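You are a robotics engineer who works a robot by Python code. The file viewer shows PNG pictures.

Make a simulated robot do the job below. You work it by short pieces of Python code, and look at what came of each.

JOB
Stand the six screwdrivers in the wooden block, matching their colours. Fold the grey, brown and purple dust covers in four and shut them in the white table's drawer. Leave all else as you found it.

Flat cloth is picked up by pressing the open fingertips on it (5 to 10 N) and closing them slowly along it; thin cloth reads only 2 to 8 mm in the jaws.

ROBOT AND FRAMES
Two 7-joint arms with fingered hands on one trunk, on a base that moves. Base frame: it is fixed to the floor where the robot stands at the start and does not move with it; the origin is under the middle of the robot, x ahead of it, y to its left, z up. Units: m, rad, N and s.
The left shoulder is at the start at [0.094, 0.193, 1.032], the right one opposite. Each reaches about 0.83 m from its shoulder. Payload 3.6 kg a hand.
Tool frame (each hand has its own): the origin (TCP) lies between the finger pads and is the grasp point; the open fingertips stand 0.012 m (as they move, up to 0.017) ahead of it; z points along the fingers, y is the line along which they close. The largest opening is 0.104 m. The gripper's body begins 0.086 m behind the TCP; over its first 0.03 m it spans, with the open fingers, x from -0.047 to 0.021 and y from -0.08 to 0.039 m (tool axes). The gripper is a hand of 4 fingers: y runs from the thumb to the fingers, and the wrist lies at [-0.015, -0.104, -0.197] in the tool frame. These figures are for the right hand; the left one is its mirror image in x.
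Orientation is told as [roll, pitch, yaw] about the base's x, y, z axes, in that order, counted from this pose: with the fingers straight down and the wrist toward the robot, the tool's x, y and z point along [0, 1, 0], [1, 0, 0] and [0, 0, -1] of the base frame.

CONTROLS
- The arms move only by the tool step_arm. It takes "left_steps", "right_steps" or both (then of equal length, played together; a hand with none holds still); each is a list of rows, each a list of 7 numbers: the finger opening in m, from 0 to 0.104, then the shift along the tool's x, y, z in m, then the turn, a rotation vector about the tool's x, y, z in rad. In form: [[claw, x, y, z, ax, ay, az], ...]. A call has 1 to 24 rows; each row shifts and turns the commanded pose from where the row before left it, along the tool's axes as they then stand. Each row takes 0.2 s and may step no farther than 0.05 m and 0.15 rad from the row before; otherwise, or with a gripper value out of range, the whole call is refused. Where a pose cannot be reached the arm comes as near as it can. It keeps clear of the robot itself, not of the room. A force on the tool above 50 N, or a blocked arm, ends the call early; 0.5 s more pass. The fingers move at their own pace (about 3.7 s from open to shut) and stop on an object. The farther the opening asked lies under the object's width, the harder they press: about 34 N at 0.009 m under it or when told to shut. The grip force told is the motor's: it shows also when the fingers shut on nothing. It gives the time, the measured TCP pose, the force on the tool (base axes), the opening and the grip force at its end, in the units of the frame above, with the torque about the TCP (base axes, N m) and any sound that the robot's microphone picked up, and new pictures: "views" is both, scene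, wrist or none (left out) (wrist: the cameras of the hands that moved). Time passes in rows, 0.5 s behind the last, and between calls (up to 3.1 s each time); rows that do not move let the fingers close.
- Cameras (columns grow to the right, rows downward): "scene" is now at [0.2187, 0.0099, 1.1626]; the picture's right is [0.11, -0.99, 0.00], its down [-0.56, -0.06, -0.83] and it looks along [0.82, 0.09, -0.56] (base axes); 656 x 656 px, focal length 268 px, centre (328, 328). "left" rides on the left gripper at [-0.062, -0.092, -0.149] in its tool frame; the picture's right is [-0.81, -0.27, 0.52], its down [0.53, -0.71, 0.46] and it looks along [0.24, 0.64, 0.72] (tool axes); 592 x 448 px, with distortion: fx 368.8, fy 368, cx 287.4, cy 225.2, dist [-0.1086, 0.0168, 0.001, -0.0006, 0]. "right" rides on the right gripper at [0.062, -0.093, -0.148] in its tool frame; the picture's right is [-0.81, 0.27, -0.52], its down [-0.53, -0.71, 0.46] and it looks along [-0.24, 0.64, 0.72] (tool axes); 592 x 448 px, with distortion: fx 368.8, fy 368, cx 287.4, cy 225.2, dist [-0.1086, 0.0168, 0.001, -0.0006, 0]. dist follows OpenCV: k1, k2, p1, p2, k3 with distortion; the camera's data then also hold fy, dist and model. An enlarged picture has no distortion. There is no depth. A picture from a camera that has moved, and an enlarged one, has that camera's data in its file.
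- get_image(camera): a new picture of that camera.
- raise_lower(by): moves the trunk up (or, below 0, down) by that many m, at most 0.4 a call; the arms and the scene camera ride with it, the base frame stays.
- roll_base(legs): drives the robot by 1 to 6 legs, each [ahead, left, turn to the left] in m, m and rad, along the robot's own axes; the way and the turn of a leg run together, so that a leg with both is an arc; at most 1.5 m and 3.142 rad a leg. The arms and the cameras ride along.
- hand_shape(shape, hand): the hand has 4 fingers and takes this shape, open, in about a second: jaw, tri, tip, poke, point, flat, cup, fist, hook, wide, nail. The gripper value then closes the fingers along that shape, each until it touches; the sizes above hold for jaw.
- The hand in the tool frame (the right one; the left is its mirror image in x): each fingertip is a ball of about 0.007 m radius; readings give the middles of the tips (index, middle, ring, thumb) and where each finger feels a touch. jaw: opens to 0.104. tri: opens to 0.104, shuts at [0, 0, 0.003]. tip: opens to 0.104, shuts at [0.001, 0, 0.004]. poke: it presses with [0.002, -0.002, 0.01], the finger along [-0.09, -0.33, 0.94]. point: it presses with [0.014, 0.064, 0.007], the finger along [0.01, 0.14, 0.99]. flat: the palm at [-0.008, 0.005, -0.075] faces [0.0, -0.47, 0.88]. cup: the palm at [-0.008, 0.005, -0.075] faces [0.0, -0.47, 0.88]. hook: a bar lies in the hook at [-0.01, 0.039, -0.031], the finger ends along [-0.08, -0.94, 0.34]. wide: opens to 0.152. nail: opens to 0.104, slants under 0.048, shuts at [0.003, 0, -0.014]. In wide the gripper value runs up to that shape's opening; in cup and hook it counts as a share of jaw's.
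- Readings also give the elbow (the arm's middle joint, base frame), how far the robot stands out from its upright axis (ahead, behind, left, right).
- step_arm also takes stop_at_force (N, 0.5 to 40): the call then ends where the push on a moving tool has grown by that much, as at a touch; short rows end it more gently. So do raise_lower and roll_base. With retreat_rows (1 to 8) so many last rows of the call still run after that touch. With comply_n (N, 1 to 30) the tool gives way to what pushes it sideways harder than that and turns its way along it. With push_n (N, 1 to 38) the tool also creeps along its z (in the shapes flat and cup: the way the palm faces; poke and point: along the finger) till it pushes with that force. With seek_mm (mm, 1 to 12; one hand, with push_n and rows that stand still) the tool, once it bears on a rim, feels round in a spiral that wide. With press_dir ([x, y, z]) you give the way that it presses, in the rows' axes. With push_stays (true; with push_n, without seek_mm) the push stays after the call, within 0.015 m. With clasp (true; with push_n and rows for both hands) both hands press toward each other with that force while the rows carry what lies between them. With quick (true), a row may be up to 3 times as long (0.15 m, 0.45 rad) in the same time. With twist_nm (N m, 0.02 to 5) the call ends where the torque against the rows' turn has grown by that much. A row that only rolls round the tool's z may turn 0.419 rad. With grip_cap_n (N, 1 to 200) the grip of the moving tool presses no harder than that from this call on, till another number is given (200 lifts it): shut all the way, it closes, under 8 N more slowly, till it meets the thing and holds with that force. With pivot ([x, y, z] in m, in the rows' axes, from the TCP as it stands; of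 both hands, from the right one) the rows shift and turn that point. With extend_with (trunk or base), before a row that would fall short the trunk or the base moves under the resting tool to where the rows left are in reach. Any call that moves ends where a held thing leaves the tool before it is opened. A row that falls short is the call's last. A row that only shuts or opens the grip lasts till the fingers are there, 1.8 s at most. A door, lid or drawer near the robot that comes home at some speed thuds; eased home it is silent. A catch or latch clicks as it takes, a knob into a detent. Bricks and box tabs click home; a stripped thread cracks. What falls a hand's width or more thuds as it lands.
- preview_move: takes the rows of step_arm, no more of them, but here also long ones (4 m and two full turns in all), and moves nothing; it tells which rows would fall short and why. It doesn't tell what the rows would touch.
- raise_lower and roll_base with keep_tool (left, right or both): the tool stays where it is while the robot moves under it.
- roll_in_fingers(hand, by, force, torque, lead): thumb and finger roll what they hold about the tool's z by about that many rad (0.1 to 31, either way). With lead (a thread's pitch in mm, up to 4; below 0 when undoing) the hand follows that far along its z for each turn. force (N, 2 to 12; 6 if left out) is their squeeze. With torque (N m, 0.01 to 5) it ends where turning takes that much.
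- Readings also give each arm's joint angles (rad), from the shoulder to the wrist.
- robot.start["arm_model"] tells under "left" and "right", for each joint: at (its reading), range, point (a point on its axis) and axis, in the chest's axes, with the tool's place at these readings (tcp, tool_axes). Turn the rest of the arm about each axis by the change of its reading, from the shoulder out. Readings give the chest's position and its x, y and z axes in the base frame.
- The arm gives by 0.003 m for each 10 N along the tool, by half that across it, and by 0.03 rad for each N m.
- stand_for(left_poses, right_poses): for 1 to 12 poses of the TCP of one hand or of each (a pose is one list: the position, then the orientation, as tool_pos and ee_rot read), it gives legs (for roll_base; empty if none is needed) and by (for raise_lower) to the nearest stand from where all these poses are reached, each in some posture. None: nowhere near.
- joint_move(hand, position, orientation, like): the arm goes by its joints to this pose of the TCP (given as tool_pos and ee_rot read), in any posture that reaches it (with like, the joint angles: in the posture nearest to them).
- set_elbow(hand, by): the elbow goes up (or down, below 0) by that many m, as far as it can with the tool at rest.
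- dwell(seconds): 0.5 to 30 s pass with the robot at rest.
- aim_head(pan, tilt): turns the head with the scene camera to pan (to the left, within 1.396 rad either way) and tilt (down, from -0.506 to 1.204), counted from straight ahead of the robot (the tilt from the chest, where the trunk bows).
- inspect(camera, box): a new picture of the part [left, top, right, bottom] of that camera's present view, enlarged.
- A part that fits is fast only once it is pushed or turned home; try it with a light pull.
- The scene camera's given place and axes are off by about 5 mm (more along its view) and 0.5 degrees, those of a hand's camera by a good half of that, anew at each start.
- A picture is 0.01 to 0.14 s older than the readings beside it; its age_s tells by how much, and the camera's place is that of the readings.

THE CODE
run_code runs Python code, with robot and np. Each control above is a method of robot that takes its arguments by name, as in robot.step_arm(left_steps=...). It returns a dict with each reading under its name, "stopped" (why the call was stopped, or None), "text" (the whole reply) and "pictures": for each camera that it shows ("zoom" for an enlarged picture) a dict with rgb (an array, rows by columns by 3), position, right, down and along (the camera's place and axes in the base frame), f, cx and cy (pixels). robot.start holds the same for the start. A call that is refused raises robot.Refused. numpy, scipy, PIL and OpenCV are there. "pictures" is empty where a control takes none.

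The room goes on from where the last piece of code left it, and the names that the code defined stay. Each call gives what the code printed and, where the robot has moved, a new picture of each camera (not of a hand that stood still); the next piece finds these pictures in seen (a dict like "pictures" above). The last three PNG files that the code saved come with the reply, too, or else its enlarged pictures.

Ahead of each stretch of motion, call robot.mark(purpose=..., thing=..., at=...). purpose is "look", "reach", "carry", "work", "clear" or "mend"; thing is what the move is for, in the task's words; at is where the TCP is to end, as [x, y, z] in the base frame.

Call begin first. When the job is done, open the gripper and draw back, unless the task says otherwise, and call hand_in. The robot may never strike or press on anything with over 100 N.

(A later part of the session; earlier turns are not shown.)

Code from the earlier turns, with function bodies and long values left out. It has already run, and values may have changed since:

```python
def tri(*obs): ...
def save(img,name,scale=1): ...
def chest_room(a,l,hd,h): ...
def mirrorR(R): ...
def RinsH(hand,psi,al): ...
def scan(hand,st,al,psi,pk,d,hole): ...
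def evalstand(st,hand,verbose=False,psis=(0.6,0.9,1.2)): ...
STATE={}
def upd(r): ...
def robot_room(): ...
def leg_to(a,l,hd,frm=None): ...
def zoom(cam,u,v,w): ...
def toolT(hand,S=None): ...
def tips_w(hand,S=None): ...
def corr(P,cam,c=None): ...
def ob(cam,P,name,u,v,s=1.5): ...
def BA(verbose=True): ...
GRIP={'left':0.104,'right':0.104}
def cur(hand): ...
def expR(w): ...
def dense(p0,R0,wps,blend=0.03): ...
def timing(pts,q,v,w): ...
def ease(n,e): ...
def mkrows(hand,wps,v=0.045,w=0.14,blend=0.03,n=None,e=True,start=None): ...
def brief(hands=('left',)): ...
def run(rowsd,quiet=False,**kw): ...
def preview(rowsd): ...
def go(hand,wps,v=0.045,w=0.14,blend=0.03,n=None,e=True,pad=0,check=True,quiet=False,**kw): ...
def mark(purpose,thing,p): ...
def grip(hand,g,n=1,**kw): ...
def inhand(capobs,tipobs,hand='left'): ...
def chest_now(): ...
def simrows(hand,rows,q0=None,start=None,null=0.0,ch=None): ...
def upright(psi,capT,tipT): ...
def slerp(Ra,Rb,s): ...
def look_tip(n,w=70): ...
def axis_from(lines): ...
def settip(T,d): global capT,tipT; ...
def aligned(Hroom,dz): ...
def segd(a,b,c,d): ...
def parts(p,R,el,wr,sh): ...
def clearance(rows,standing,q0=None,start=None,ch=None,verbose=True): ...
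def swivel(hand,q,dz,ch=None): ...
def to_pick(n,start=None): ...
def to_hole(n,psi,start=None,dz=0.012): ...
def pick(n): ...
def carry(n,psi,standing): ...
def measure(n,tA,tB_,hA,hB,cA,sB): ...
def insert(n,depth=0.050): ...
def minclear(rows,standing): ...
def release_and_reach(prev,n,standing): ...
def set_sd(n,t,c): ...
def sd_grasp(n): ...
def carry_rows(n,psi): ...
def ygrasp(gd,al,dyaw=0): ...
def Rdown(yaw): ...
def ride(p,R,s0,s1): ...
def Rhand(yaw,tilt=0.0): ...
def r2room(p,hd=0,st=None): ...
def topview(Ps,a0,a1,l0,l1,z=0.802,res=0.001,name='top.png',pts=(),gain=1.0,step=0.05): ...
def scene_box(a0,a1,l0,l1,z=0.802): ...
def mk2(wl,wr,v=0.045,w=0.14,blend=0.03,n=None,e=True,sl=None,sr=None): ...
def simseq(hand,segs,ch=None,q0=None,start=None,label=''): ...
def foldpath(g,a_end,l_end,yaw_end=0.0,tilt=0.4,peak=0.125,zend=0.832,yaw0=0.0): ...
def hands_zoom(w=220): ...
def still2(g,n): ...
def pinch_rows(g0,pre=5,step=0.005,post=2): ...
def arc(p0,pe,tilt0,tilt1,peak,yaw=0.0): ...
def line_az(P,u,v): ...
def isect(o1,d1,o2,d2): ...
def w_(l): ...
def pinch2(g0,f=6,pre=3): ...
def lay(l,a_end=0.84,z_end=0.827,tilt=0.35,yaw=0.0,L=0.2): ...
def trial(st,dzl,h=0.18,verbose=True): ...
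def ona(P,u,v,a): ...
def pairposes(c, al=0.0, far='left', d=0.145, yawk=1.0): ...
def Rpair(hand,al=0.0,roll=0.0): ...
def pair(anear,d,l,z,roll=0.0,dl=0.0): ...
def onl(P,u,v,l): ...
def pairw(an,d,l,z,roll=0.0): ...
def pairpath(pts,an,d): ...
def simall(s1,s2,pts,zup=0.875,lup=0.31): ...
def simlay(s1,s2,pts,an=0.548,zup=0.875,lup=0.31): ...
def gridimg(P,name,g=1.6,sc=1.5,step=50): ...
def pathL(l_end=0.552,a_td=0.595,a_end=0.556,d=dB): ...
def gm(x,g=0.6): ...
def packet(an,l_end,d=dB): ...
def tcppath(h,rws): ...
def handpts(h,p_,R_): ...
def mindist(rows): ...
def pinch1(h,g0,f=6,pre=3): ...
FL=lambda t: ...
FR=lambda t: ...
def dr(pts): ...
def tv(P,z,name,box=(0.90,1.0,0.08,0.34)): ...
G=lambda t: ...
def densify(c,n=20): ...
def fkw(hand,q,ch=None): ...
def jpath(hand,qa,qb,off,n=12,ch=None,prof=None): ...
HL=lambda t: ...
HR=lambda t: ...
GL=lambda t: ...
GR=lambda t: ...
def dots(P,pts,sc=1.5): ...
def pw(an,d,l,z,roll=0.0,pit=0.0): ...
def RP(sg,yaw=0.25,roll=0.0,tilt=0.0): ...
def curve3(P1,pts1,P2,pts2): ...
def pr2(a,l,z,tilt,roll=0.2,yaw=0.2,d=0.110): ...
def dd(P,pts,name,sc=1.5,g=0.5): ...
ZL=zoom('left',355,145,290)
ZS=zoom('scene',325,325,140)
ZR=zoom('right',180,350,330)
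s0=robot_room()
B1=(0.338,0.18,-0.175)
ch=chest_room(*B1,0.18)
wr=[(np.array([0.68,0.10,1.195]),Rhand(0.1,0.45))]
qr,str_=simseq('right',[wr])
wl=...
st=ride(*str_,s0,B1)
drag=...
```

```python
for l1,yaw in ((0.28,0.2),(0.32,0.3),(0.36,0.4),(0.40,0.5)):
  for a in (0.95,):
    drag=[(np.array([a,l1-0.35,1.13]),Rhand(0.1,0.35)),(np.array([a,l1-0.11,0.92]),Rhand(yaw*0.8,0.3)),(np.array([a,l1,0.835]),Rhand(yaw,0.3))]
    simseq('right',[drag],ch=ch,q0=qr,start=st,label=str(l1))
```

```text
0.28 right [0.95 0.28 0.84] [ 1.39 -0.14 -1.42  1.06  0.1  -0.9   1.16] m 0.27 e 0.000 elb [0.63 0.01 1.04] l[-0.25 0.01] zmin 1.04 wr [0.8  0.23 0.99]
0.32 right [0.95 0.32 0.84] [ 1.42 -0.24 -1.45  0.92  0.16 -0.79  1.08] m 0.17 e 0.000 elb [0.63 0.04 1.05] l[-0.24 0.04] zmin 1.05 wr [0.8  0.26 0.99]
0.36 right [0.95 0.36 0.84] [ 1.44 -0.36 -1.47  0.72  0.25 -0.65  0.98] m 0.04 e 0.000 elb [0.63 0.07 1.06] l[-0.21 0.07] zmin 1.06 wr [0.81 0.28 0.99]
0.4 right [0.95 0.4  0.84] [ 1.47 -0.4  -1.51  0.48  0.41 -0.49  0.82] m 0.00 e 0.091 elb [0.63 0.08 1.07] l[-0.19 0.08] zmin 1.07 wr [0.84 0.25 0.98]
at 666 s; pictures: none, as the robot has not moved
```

```python
mark('mend','purple dust cover',[0.69,0.0,1.195])
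wr=[(np.array([0.70,0.0,1.195]),Rhand(0.1,0.45),0.0)]
wl=[(np.array([0.63,0.56,1.05]),Rhand(-0.6,0.2),0.05)]
simseq('right',[wr]); simseq('left',[wl])
wr=[(np.array([0.63,0.11,1.12]),Rhand(0.1,0.25),0.0)]+wr
rows=mk2(wl,wr,v=0.035); assert preview(rows)
r=run(rows)
upd(robot.hand_shape(shape='jaw',hand='left')); GRIP['left']=0.104
mark('mend','purple dust cover',[0.957,-0.037,1.195])
r=upd(robot.roll_base(legs=[leg_to(*B1)])); print(r['stopped'],robot_room()); brief(['left','right'])
```

```text
right [0.7 0.  1.2] [ 1.87  0.68 -1.03  1.72  0.83 -1.19  0.72] m 0.54 e 0.000 elb [ 0.33 -0.21  1.2 ] l[-0.21 -0.16] zmin 1.16 wr [ 0.52 -0.03  1.33]
 left [0.63 0.56 1.05] [ 0.75  1.6  -0.33  1.67  1.98 -0.79 -0.52] m 0.52 e 0.000 elb [0.23 0.69 1.22] l[0.62 0.69] zmin 1.13 wr [0.52 0.65 1.22]
left p [0.63   0.5595 1.0495] rpy [ 0.002 -0.195 -0.604] F [-0.   0.6 -0.4] w 0.0491 gf 0.0 q [0.749, 1.593, -0.319, 1.667, 1.967, -0.805, -0.513] elb [0.24 0.69 1.22]
right p [ 0.6998 -0.0001  1.1957] rpy [ 0.    -0.456  0.1  ] F [ 0.4  0.3 -0.9] w 0.0 gf 34.2 q [1.861, 0.681, -1.018, 1.726, 0.817, -1.197, 0.714] elb [ 0.33 -0.21  1.2 ]
None [ 0.3328  0.1799 -0.174 ]
left p [0.8995 0.5216 1.0494] rpy [ 0.002 -0.195 -0.628] F [ 0.   0.4 -0.4] w 0.1018 gf 0.1 q [0.747, 1.599, -0.323, 1.669, 1.974, -0.801, -0.517] elb [0.51 0.66 1.22]
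right p [ 0.9559 -0.0391  1.1951] rpy [-0.    -0.455  0.074] F [ 0.2  0.1 -0.8] w 0.0 gf 34.1 q [1.859, 0.679, -1.018, 1.726, 0.815, -1.197, 0.716] elb [ 0.58 -0.24  1.2 ]
at 672 s; pictures: scene, right, left
```

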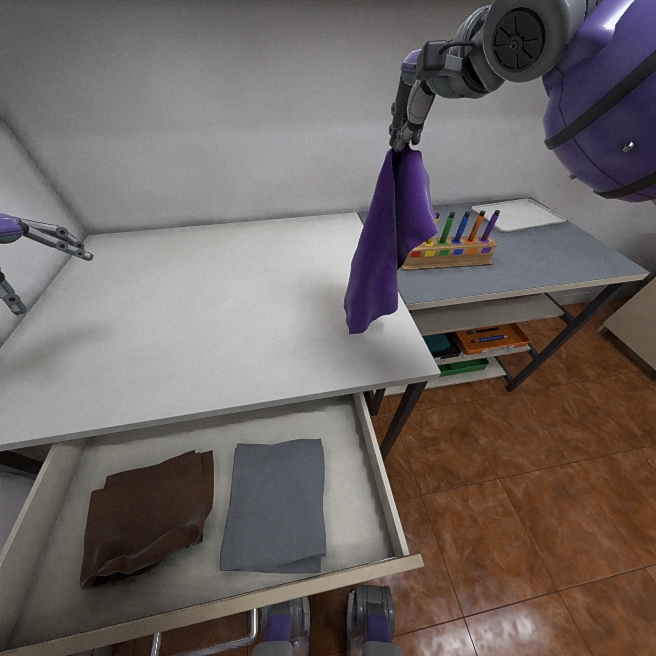

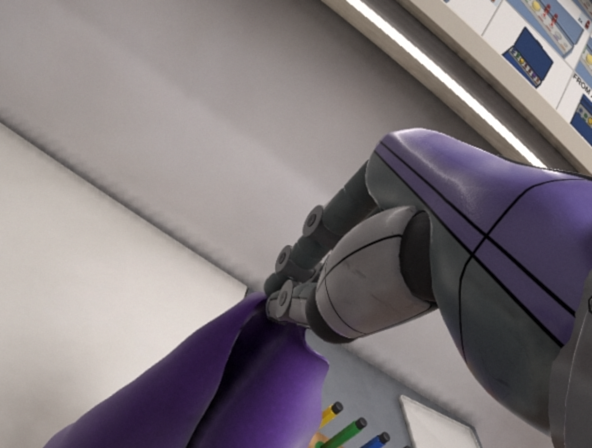

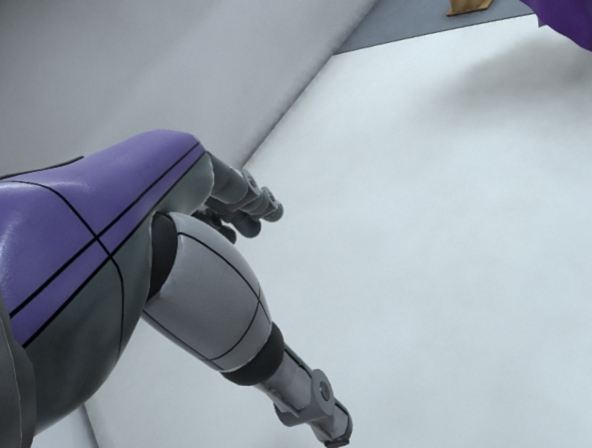

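```python
drag=[(np.array([0.955,0.0,1.135]),Rhand(0.1,0.38)),(np.array([0.95,0.21,0.93]),Rhand(0.2,0.3)),(np.array([0.95,0.335,0.835]),Rhand(0.3,0.3))]
simseq('right',[drag])
mark('mend','purple dust cover',drag[-1][0])
r=go('right',drag,v=0.035)
S,Z=scene_box(0.76,1.2,-0.15,0.45)
topview([S,Z],0.74,1.24,-0.17,0.47,res=0.0006,name='top.png',gain=1.3)
```

```text
right [0.95 0.34 0.84] [ 1.41 -0.3  -1.45  0.81  0.16 -0.75  1.08] m 0.10 e 0.000 elb [0.62 0.06 1.06] l[-0.23 0.06] zmin 1.06 wr [0.8  0.27 0.99]
right p [0.9503 0.3359 0.8351] rpy [-0.004 -0.299  0.299] F [ 0.1  0.  -0.2] w 0.0 gf 34.3 q [1.442, -0.309, -1.51, 0.798, 0.192, -0.744, 1.122] elb [0.63 0.06 1.06]
at 676 s; pictures: scene, right, top.png
```

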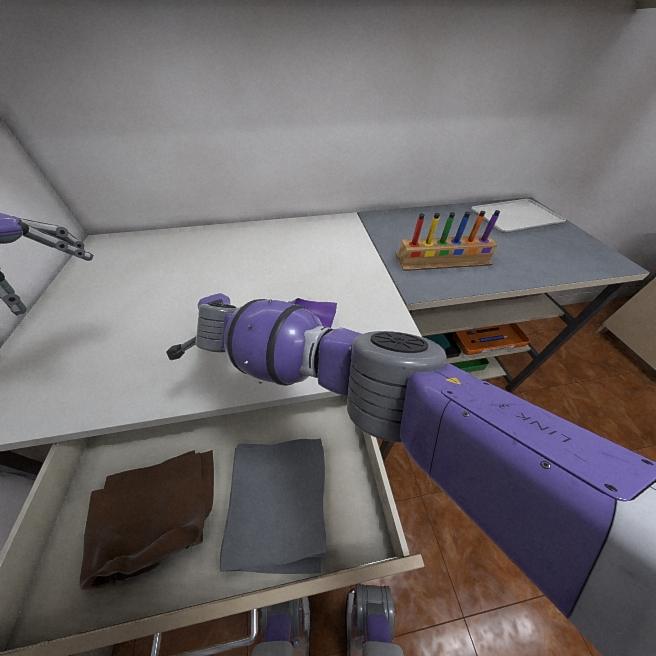

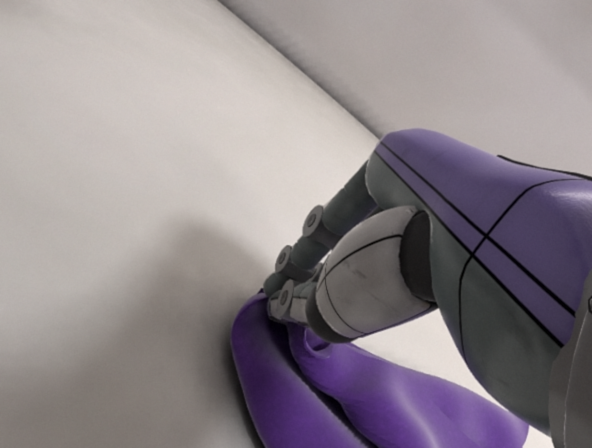

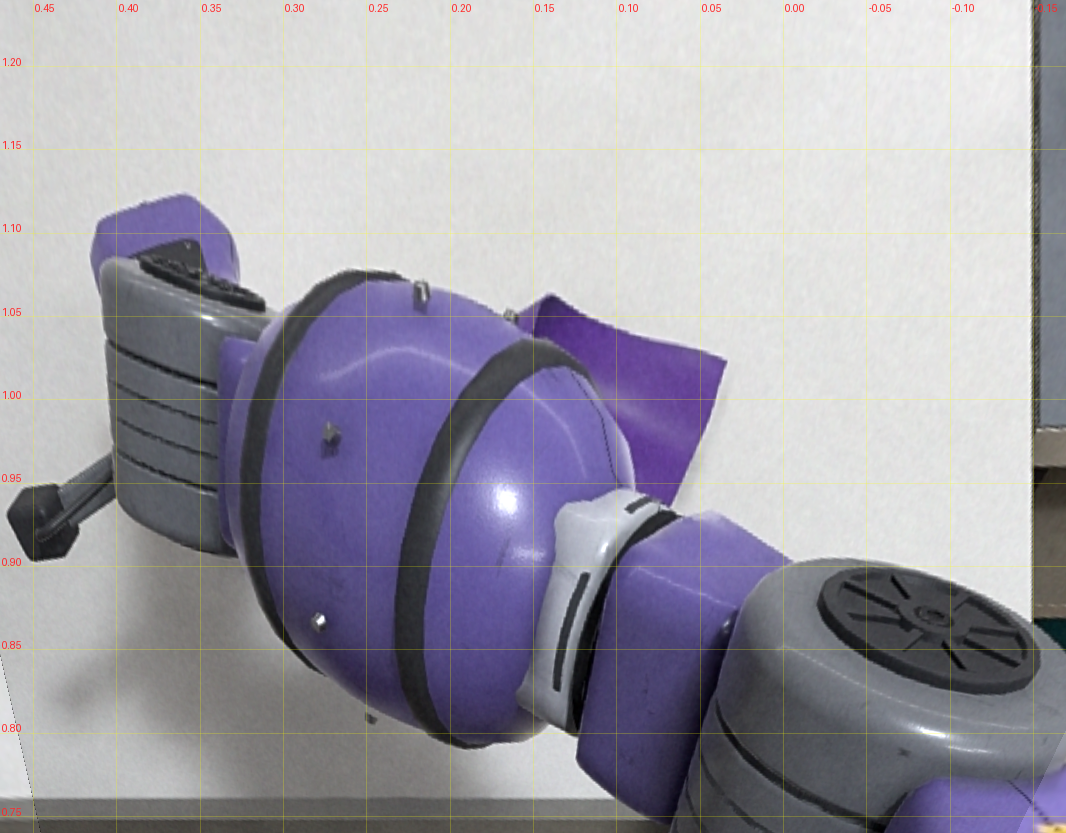

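```python
mark('clear','purple dust cover',[0.92,-0.08,0.98])
grip('right',0.035,quiet=True)
w=[(np.array([0.95,0.325,0.90]),Rhand(0.3,0.28),0.05),(np.array([0.92,0.15,0.98]),Rhand(0.3,0.2),0.05),(np.array([0.90,-0.08,0.98]),Rhand(0.3,0.15),0.05)]
r=go('right',w)
S,Z=scene_box(0.76,1.2,-0.1,0.45)
topview([S,Z],0.74,1.2,-0.12,0.45,res=0.0005,name='top.png',gain=1.6)
```

```text
right p [ 0.9003 -0.0813  0.9793] rpy [ 0.005 -0.152  0.302] F [ 0.5  0.7 -0.3] w 0.0491 gf 0.1 q [1.691, 0.901, -1.326, 1.712, 1.1, -0.848, 0.414] elb [ 0.53 -0.28  1.16]
at 680 s; pictures: scene, right, top.png
```

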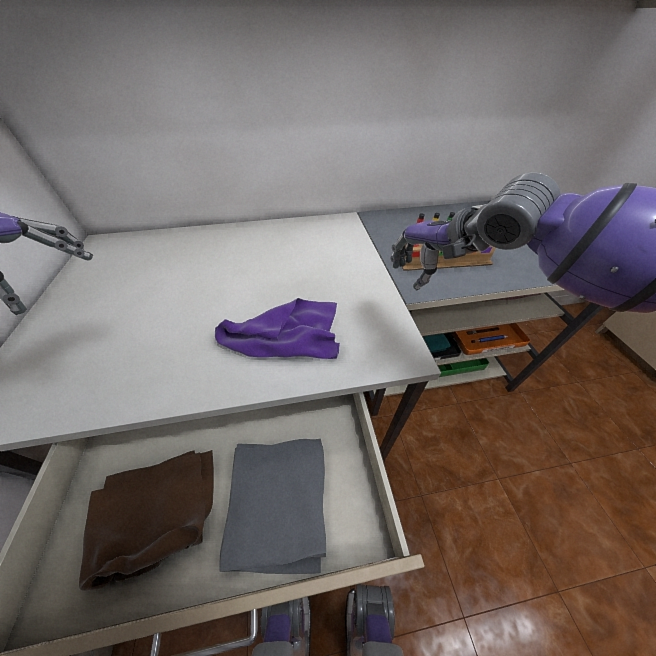

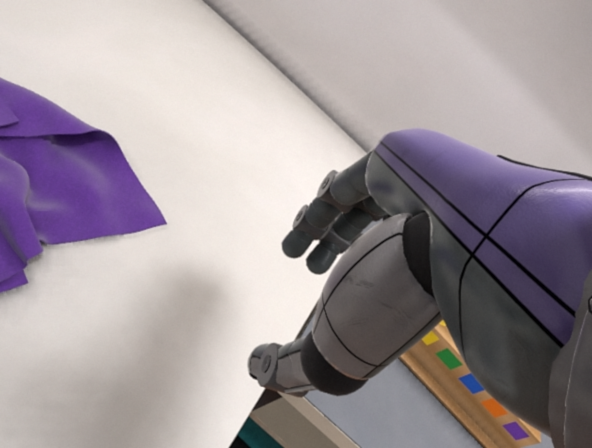

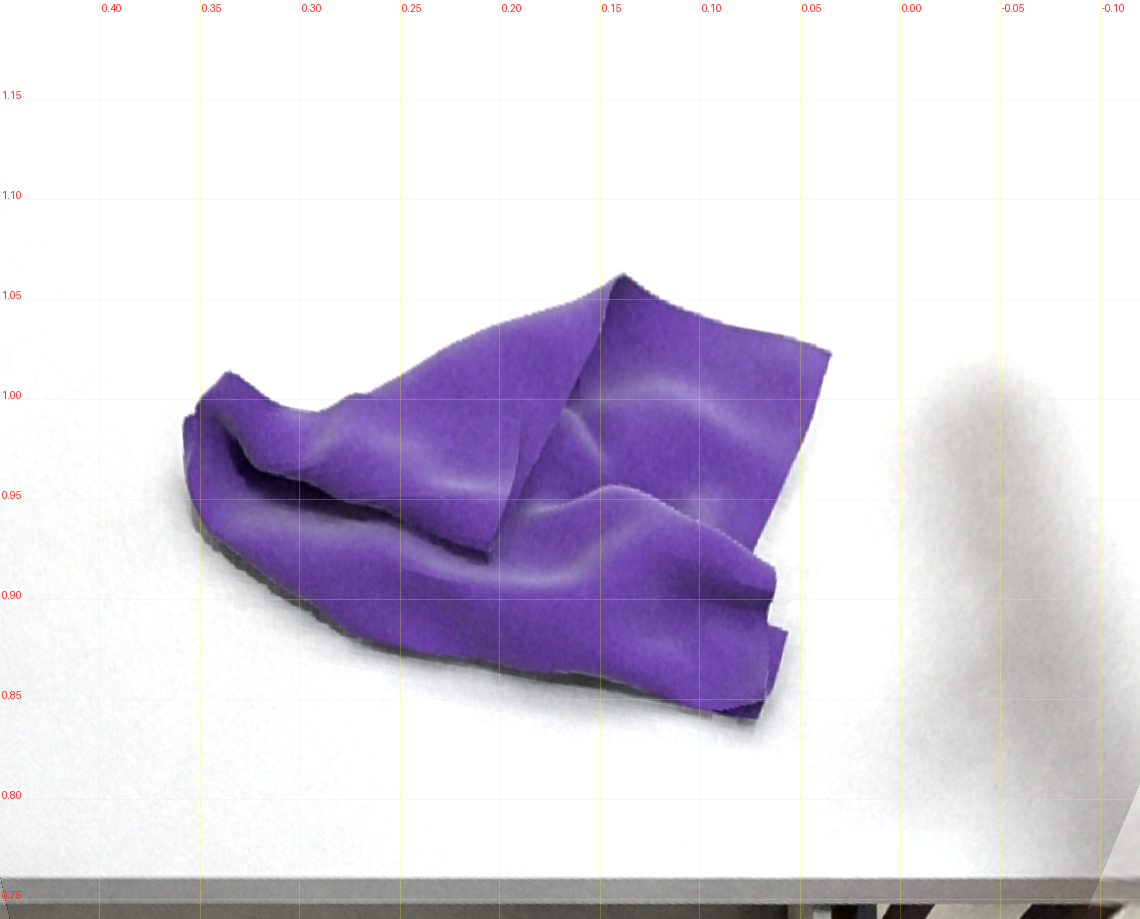

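```python
ZS=corr(zoom('scene',279,328,135),'scene'); ZR=corr(zoom('right',100,185,260),'right')
save(gm(ZS['rgb'],0.6),'zs.png',1.8); save(gm(ZR['rgb'],0.7),'zr.png',1.8)
Z2=corr(zoom('scene',310,325,70),'scene'); save(gm(Z2['rgb'],0.6),'z2.png',1.5)
```

```text
at 680 s; pictures: zs.png, zr.png, z2.png
```

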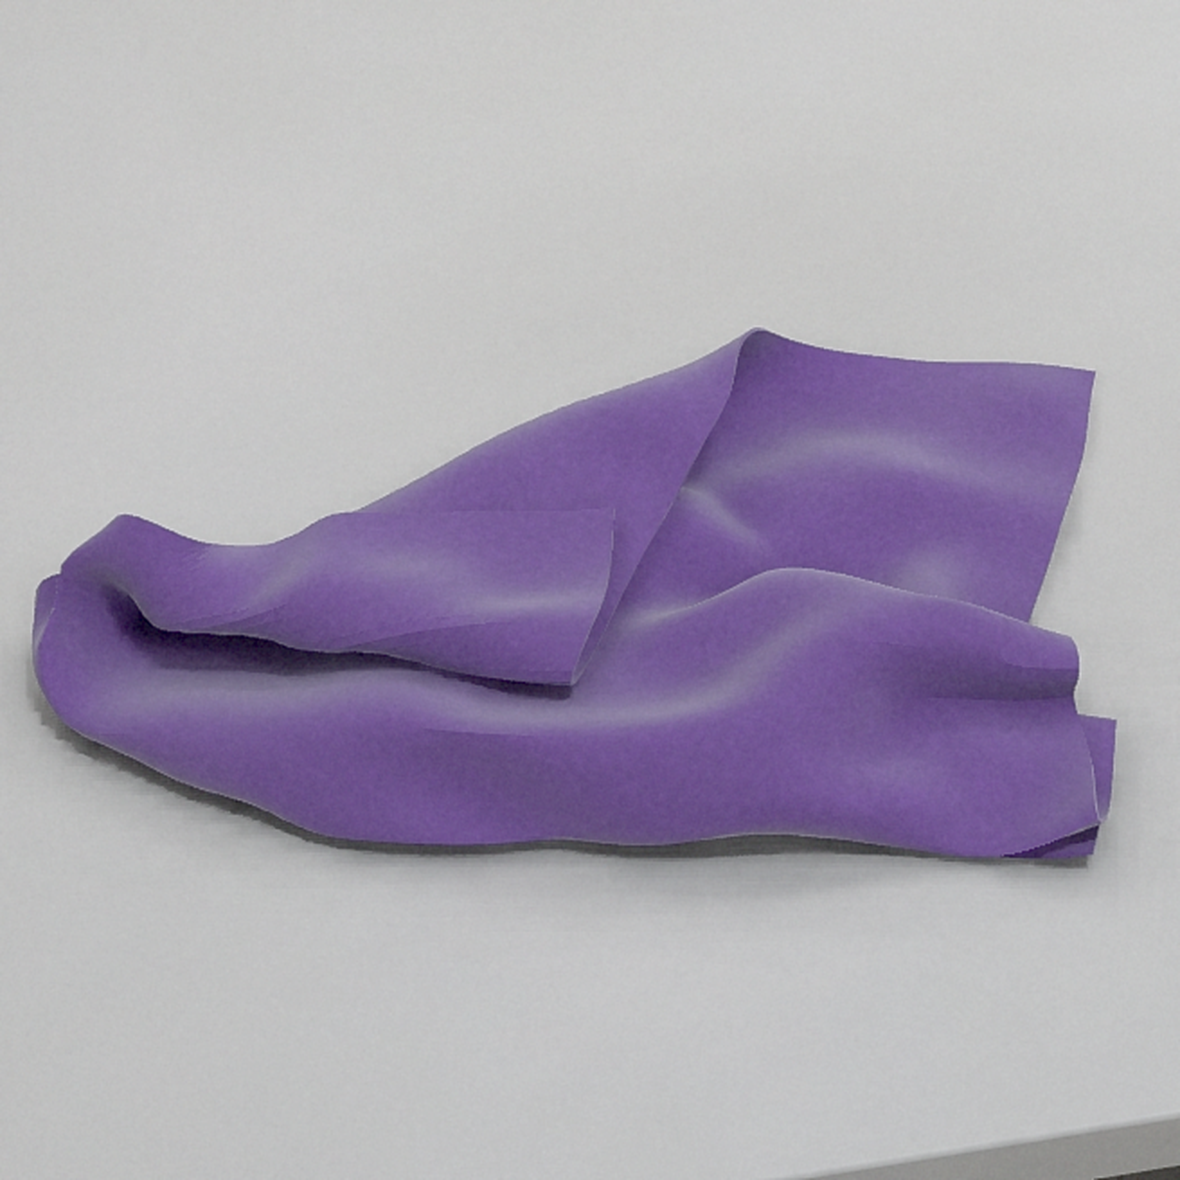

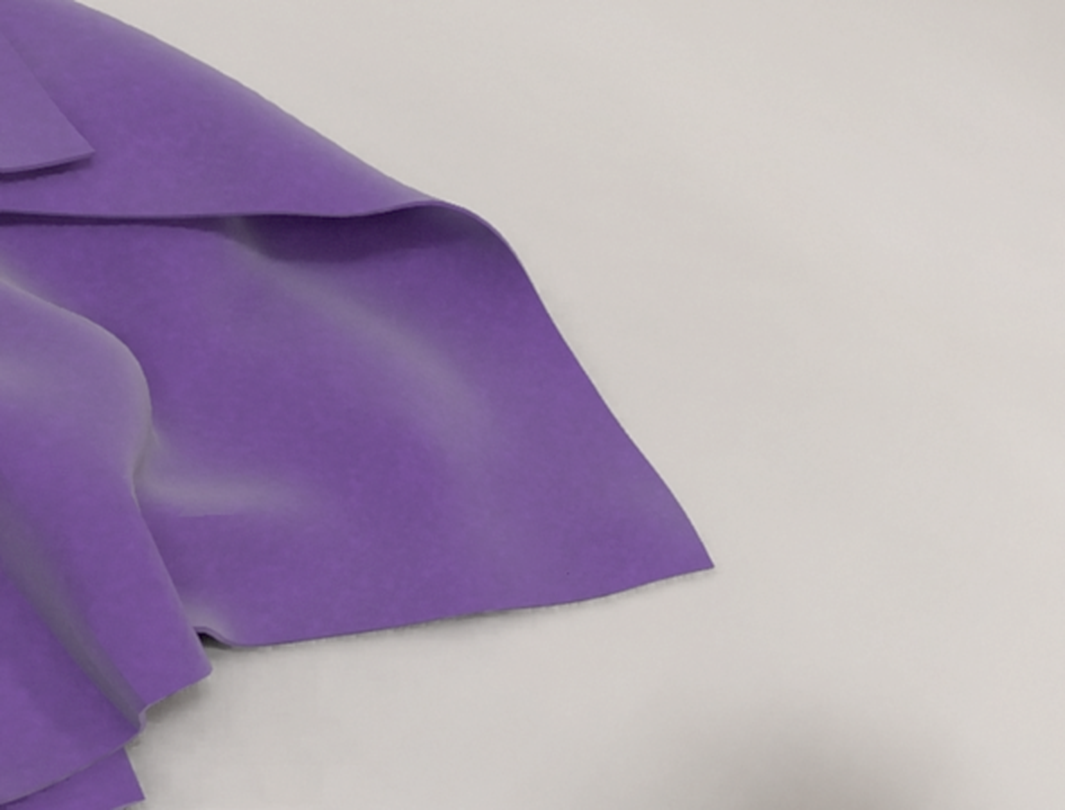

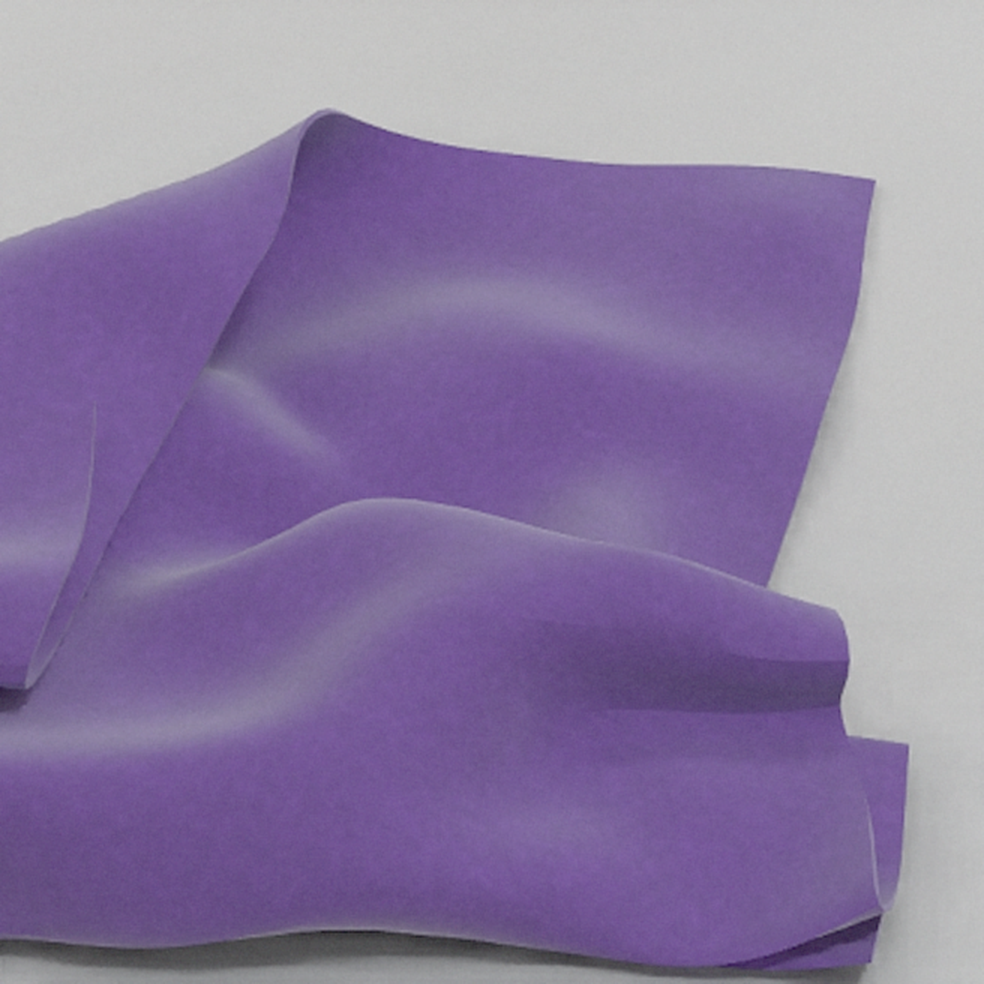

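```python
print(tri((ZS,615/1.8,510/1.8),(ZR,93/1.8,152/1.8)))
print(tri((ZS,1095/1.8,372/1.8),(ZR,713/1.8,567/1.8)))
print(tri((ZS,757/1.8,328/1.8),(ZR,465/1.8,205/1.8)))
pl=np.array([0.955,0.228,0.83]); pr=np.array([1.001,0.071,0.814])
for yl,yr in ((-1.5,-0.15),(-1.35,-0.1),(-1.2,0.0)):
    wl=[(pl+[0,0.03,0.10],Rhand(yl*0.9),0.035),(pl,Rhand(yl))]
    wr=[(pr+[0,-0.02,0.08],Rhand(yr),0.035),(pr,Rhand(yr))]
    simseq('left',[wl]); simseq('right',[wr]); rows=mk2(wl,wr); print(mindist(rows))
```

```text
(array([ 0.9619, -0.1745,  0.8348]), [0.0008, 0.0008])
(array([ 0.9634, -0.3382,  0.8056]), [0.0004, 0.0004])
(array([ 0.9994, -0.24  ,  0.8439]), [0.0008, 0.0008])
 left [0.96 0.23 0.83] [ 1.35  0.43 -0.76  0.9   1.41 -1.27 -1.19] m 0.65 e 0.000 elb [0.69 0.43 1.05] l[0.43 0.66] zmin 1.05 wr [0.96 0.33 1.03]
 right [1.   0.07 0.81] [ 1.57  0.04 -1.44  0.76  0.67 -0.89  0.95] m 0.44 e 0.000 elb [ 0.65 -0.05  1.09] l[-0.26 -0.05] zmin 1.09 wr [0.9  0.07 1.01]
[0.539, 0.469, 0.4, 0.332, 0.265, 0.2, 0.139, 0.108, 0.102, 0.1, 0.101]
 left [0.96 0.23 0.83] [ 1.29  0.48 -0.75  1.03  1.36 -1.19 -0.99] m 0.71 e 0.000 elb [0.68 0.44 1.04] l[0.44 0.66] zmin 1.04 wr [0.95 0.33 1.03]
 right [1.   0.07 0.81] [ 1.57  0.06 -1.44  0.77  0.7  -0.87  0.89] m 0.46 e 0.000 elb [ 0.65 -0.06  1.09] l[-0.26 -0.06] zmin 1.09 wr [0.9  0.07 1.01]
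[0.54, 0.472, 0.404, 0.337, 0.271, 0.207, 0.147, 0.116, 0.109, 0.107, 0.107]
 left [0.96 0.23 0.83] [ 1.25  0.51 -0.76  1.14  1.28 -1.11 -0.77] m 0.76 e 0.000 elb [0.67 0.46 1.04] l[0.46 0.66] zmin 1.04 wr [0.93 0.33 1.03]
 right [1.   0.07 0.81] [ 1.57  0.08 -1.45  0.78  0.77 -0.81  0.76] m 0.48 e 0.000 elb [ 0.64 -0.06  1.09] l[-0.26 -0.06] zmin 1.09 wr [0.9  0.06 1.01]
[0.541, 0.475, 0.41, 0.345, 0.281, 0.219, 0.16, 0.13, 0.122, 0.119, 0.118]
at 680 s; pictures: none, as the robot has not moved
```

```python
mark('reach','purple dust cover',[0.935,0.225,0.885])
wl=[(np.array([0.925,0.28,0.94]),Rhand(-1.25,0.03),0.035),(np.array([0.935,0.225,0.885]),Rhand(-1.4))]
wr=[(np.array([0.98,0.035,0.92]),Rhand(-0.05,0.03),0.036),(np.array([1.0,0.068,0.865]),Rhand(-0.15))]
rows=mk2(wl,wr,v=0.04); print(mindist(rows)); assert preview(rows)
r=run(rows)
ZL=corr(zoom('left',290,330,230),'left'); ZR=corr(zoom('right',270,340,200),'right')
save(gm(ZL['rgb'],0.6),'zl.png',1.8); save(gm(ZR['rgb'],0.7),'zr.png',1.5)
```

```text
[0.54, 0.472, 0.405, 0.339, 0.274, 0.212, 0.156, 0.118, 0.099, 0.091]
left p [0.9348 0.2248 0.8849] rpy [ 0.     0.002 -1.403] F [-0.1  0.7 -0.2] w 0.0343 gf 0.0 q [1.312, 0.555, -0.75, 1.244, 1.377, -1.29, -0.86] elb [0.68 0.47 1.06]
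right p [0.9998 0.0685 0.8648] rpy [-0.004 -0.002 -0.153] F [ 0.4  0.5 -0.4] w 0.0355 gf 0.2 q [1.639, 0.117, -1.424, 0.937, 0.698, -1.026, 0.972] elb [ 0.65 -0.08  1.11]
at 682 s; pictures: scene, right, left, zl.png, zr.png
```

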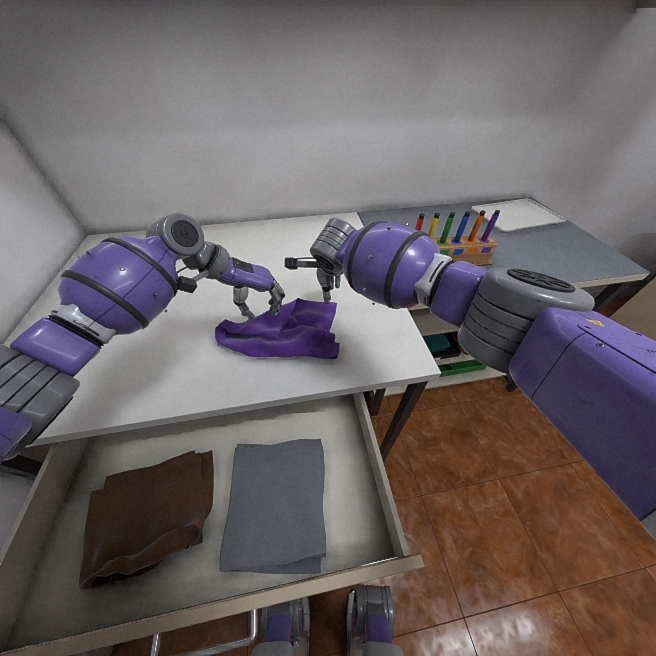

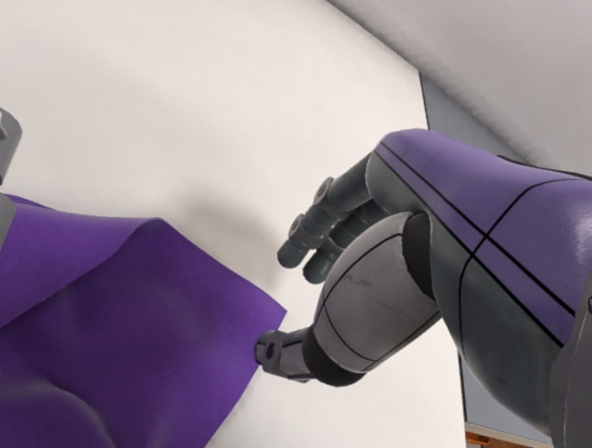

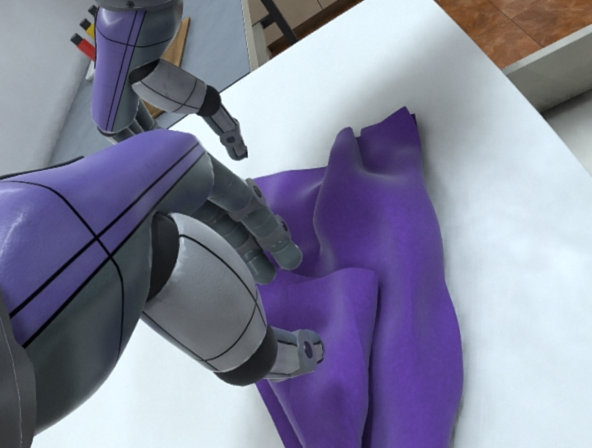

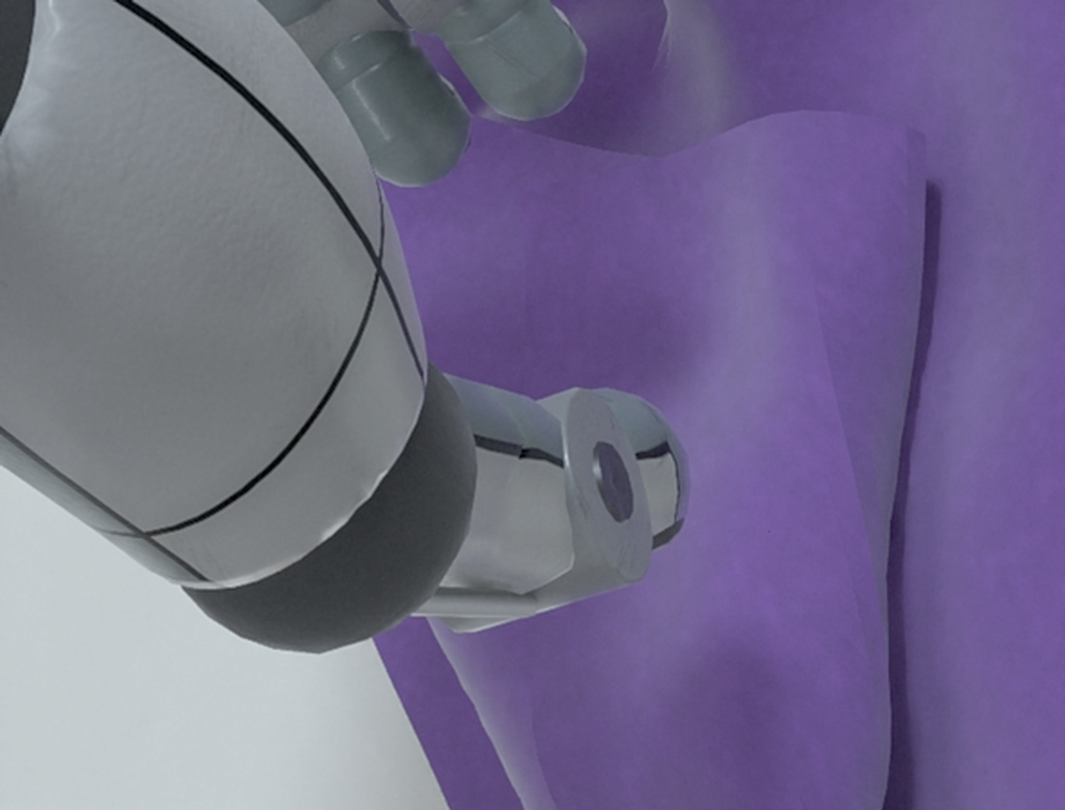

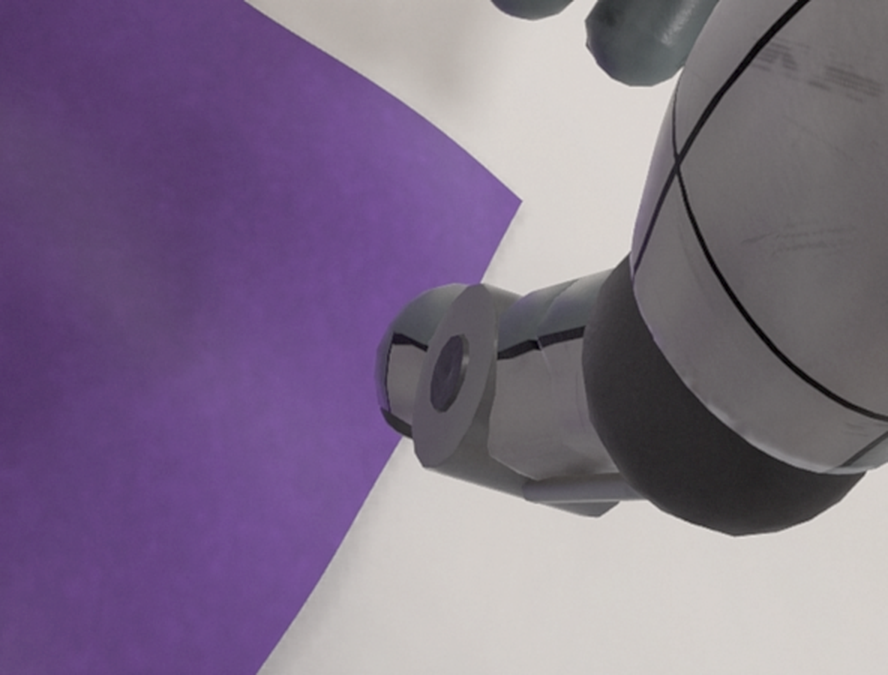

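```python
def tips(h,p,R,z=None):
    T=np.array(STATE[h+'_fingertips']); X=p+T@R.T
    if z is not None: X[:,2]=z
    return X
pl=np.array([0.932,0.223,0.83]); pr=np.array([0.997,0.071,0.814])
TL=tips('left',pl,Rhand(-1.45),0.83); TR=tips('right',pr,Rhand(-0.15),0.804)
print(TL.round(3),TR.round(3))
topview([ZS],0.85,1.05,0.13,0.33,z=0.833,res=0.0003,name='t1.png',pts=TL,gain=1.5,step=0.02)
topview([ZL],0.85,1.05,0.13,0.33,z=0.833,res=0.0003,name='t2.png',pts=TL,gain=1.9,step=0.02)
topview([ZS,ZR],0.92,1.08,0.0,0.16,z=0.804,res=0.0003,name='t3.png',pts=TR,gain=1.5,step=0.02)
```

```text
[[0.929 0.199 0.83 ]
 [0.946 0.199 0.83 ]
 [0.962 0.202 0.83 ]
 [0.929 0.249 0.83 ]] [[1.023 0.073 0.804]
 [1.02  0.056 0.804]
 [1.019 0.04  0.804]
 [0.971 0.075 0.804]]
at 682 s; pictures: t1.png, t2.png, t3.png
```

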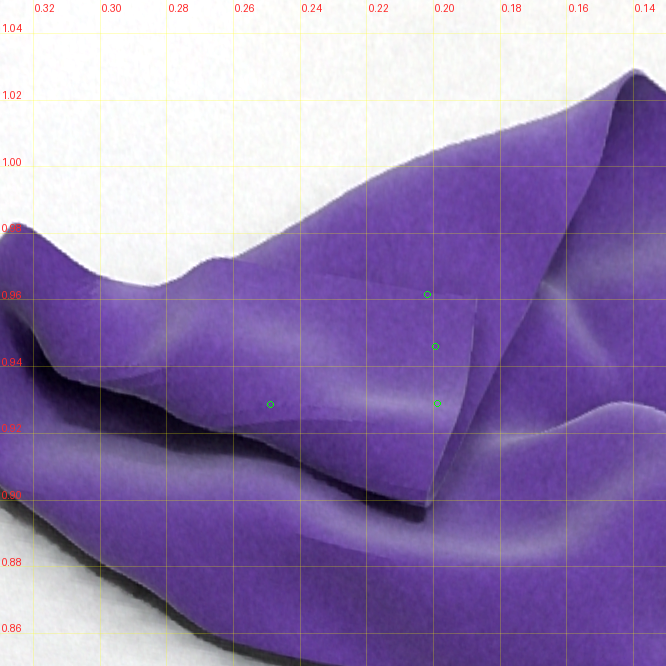

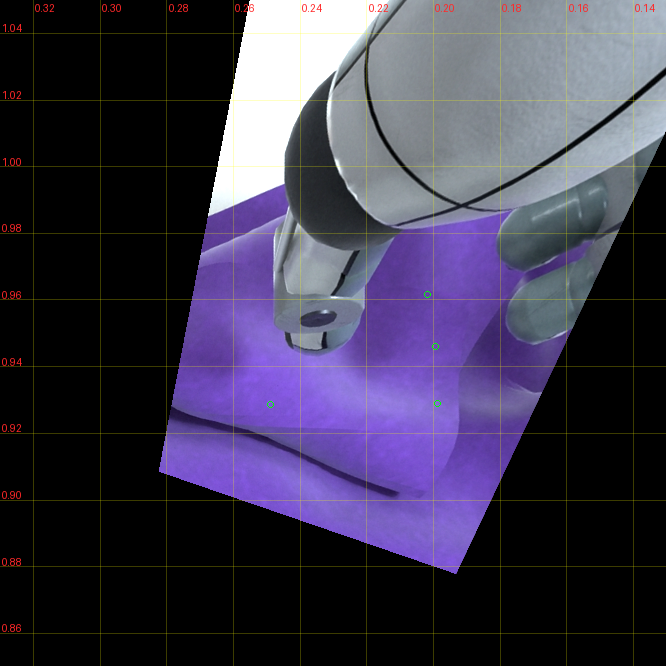

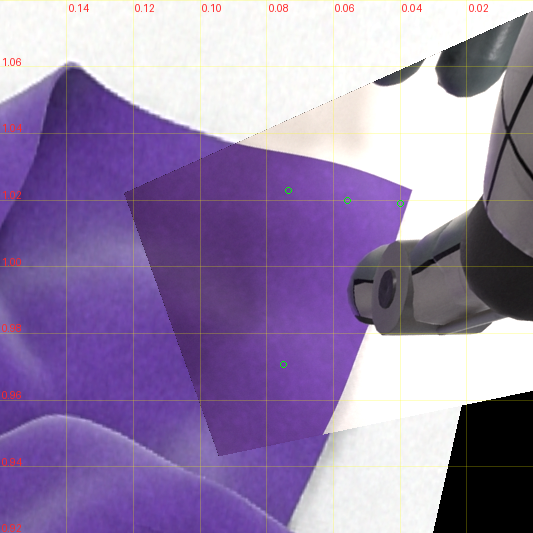

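```python
mark('reach','purple dust cover',[0.938,0.224,0.82])
wl=[(np.array([0.938,0.224,0.85]),Rhand(-1.48),0.035),(np.array([0.938,0.224,0.825]),Rhand(-1.48))]
wr=[(np.array([0.998,0.074,0.84]),Rhand(-0.18),0.036),(np.array([0.998,0.074,0.817]),Rhand(-0.18))]
rows=mk2(wl,wr,v=0.02,blend=0.01); print(mindist(rows))
r=run(rows)
r=run({'left':[[0.035,0,0,0.001,0,0,0]]*9},stop_at_force=0.8)
print(STATE.get('left_touch'))
ZL=corr(zoom('left',290,330,230),'left'); save(gm(ZL['rgb'],0.6),'zl.png',1.5)
```

```text
[0.089, 0.089, 0.09, 0.091, 0.092]
left p [0.9372 0.224  0.8254] rpy [-0.003 -0.004 -1.473] F [-0.   0.6  0.4] w 0.0343 gf 0.0 q [1.288, 0.485, -0.791, 1.038, 1.422, -1.223, -1.089] elb [0.68 0.45 1.04]
right p [0.9979 0.0742 0.8162] rpy [ 0.005  0.    -0.176] F [ 0.2  0.4 -0.4] w 0.0355 gf 0.0 q [1.56, 0.044, -1.433, 0.789, 0.642, -0.923, 0.995] elb [ 0.64 -0.05  1.09]
  stopped: stopped in row 5 (left hand): the force on the tool changed by as much as was asked; the commanded pose now lies on the row's line, as far along as the tool got {'stopped in row 5 (left hand)': "the force on the tool changed by as much as was asked; the commanded pose now lies on the row's line, as far along as the tool got"}
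left p [0.9375 0.2238 0.823 ] rpy [-0.002 -0.003 -1.482] F [0.3 0.6 0.4] w 0.0343 gf 0.1 q [1.288, 0.478, -0.789, 1.025, 1.424, -1.225, -1.108] elb [0.68 0.44 1.04]
[[-0.0077, 0.0076, -0.005], [0.0077, 0.0053, -0.0027], None, [-0.0004, 0.0001, -0.0046]]
at 685 s; pictures: scene, right, left, zl.png
```

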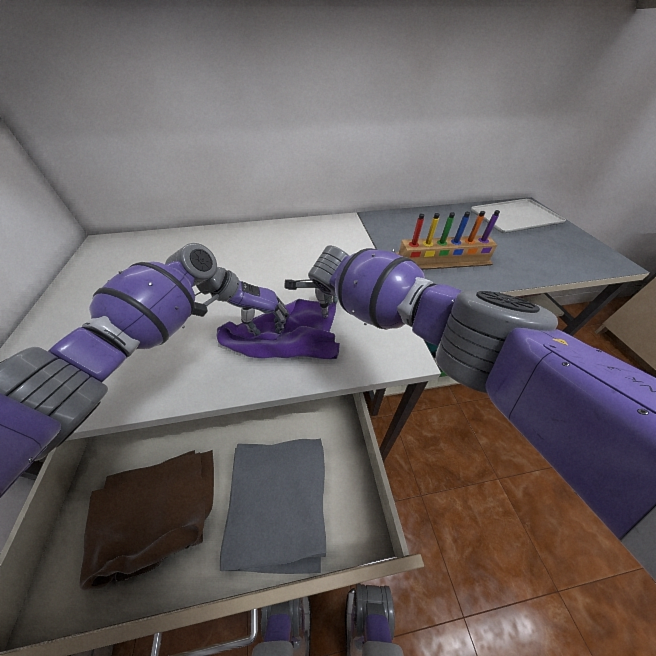

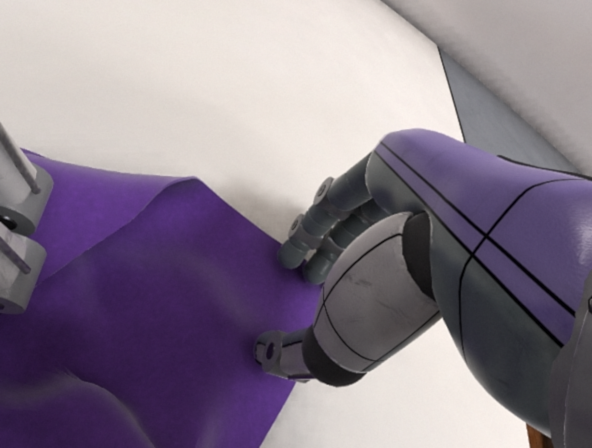

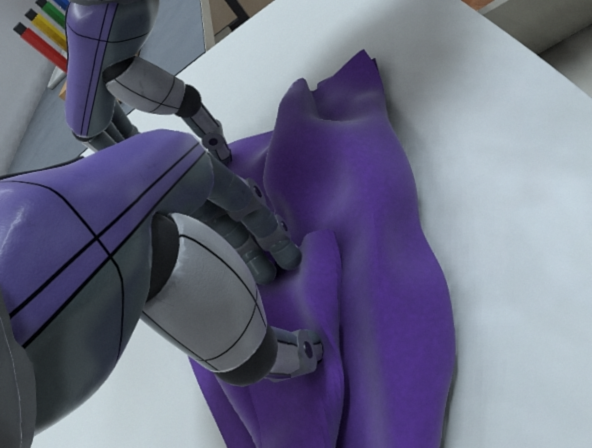

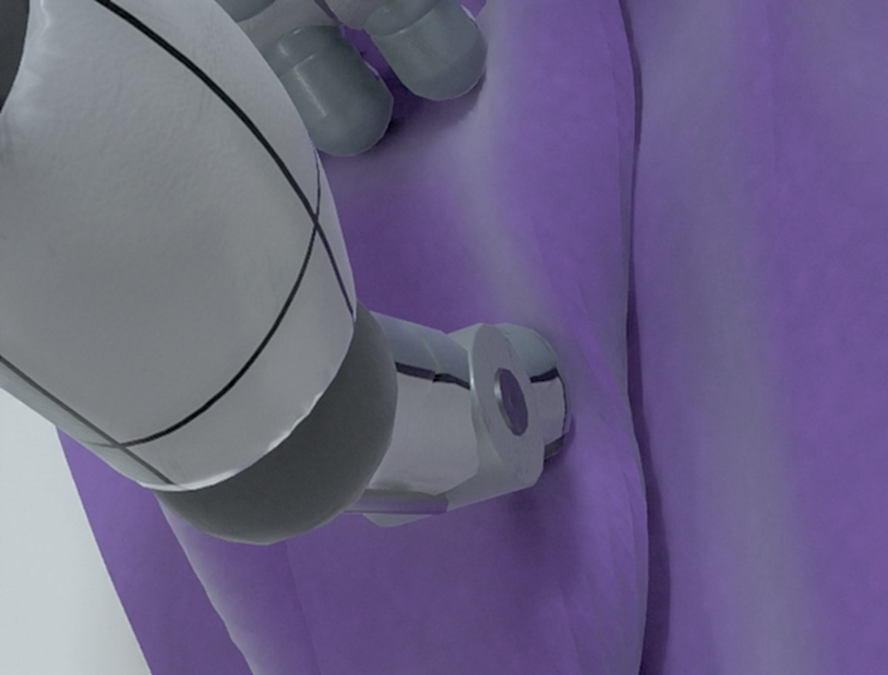

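```python
mark('reach','purple dust cover',[0.938,0.224,0.823])
grip('left',0.0,2)
r=pinch1('right',0.036,f=6,pre=3); print(r.get('right_touch'))
ZL=corr(zoom('left',290,320,200),'left'); save(gm(ZL['rgb'],0.6),'zl.png',1.5)
ZR=corr(zoom('right',280,310,200),'right'); save(gm(ZR['rgb'],0.6),'zr.png',1.5)
print(STATE['left_fingertips'],STATE['right_fingertips'])
```

```text
left p [0.9374 0.2237 0.8236] rpy [-0.002 -0.003 -1.482] F [-0.1  0.4  2.1] w 0.0 gf 33.8 q [1.29, 0.478, -0.789, 1.026, 1.424, -1.225, -1.107] elb [0.68 0.44 1.04]
right p [0.998  0.0737 0.8117] rpy [ 0.005 -0.002 -0.178] F [-0.2 -0.2  4.3] w 0.0 gf 33.7 q [1.553, 0.035, -1.429, 0.766, 0.635, -0.909, 0.991] elb [ 0.64 -0.05  1.08]
None
[[-0.0069, 0.0038, 0.0059], [0.0106, 0.0041, 0.0047], [0.027, -0.0003, 0.0001], [-0.0003, -0.0104, 0.0042]] [[0.0067, -0.0019, 0.0032], [-0.0123, -0.0005, 0.0031], [-0.0278, 0.0003, -0.0005], [-0.002, 0.0011, -0.0003]]
at 691 s; pictures: scene, right, left, zl.png, zr.png
```

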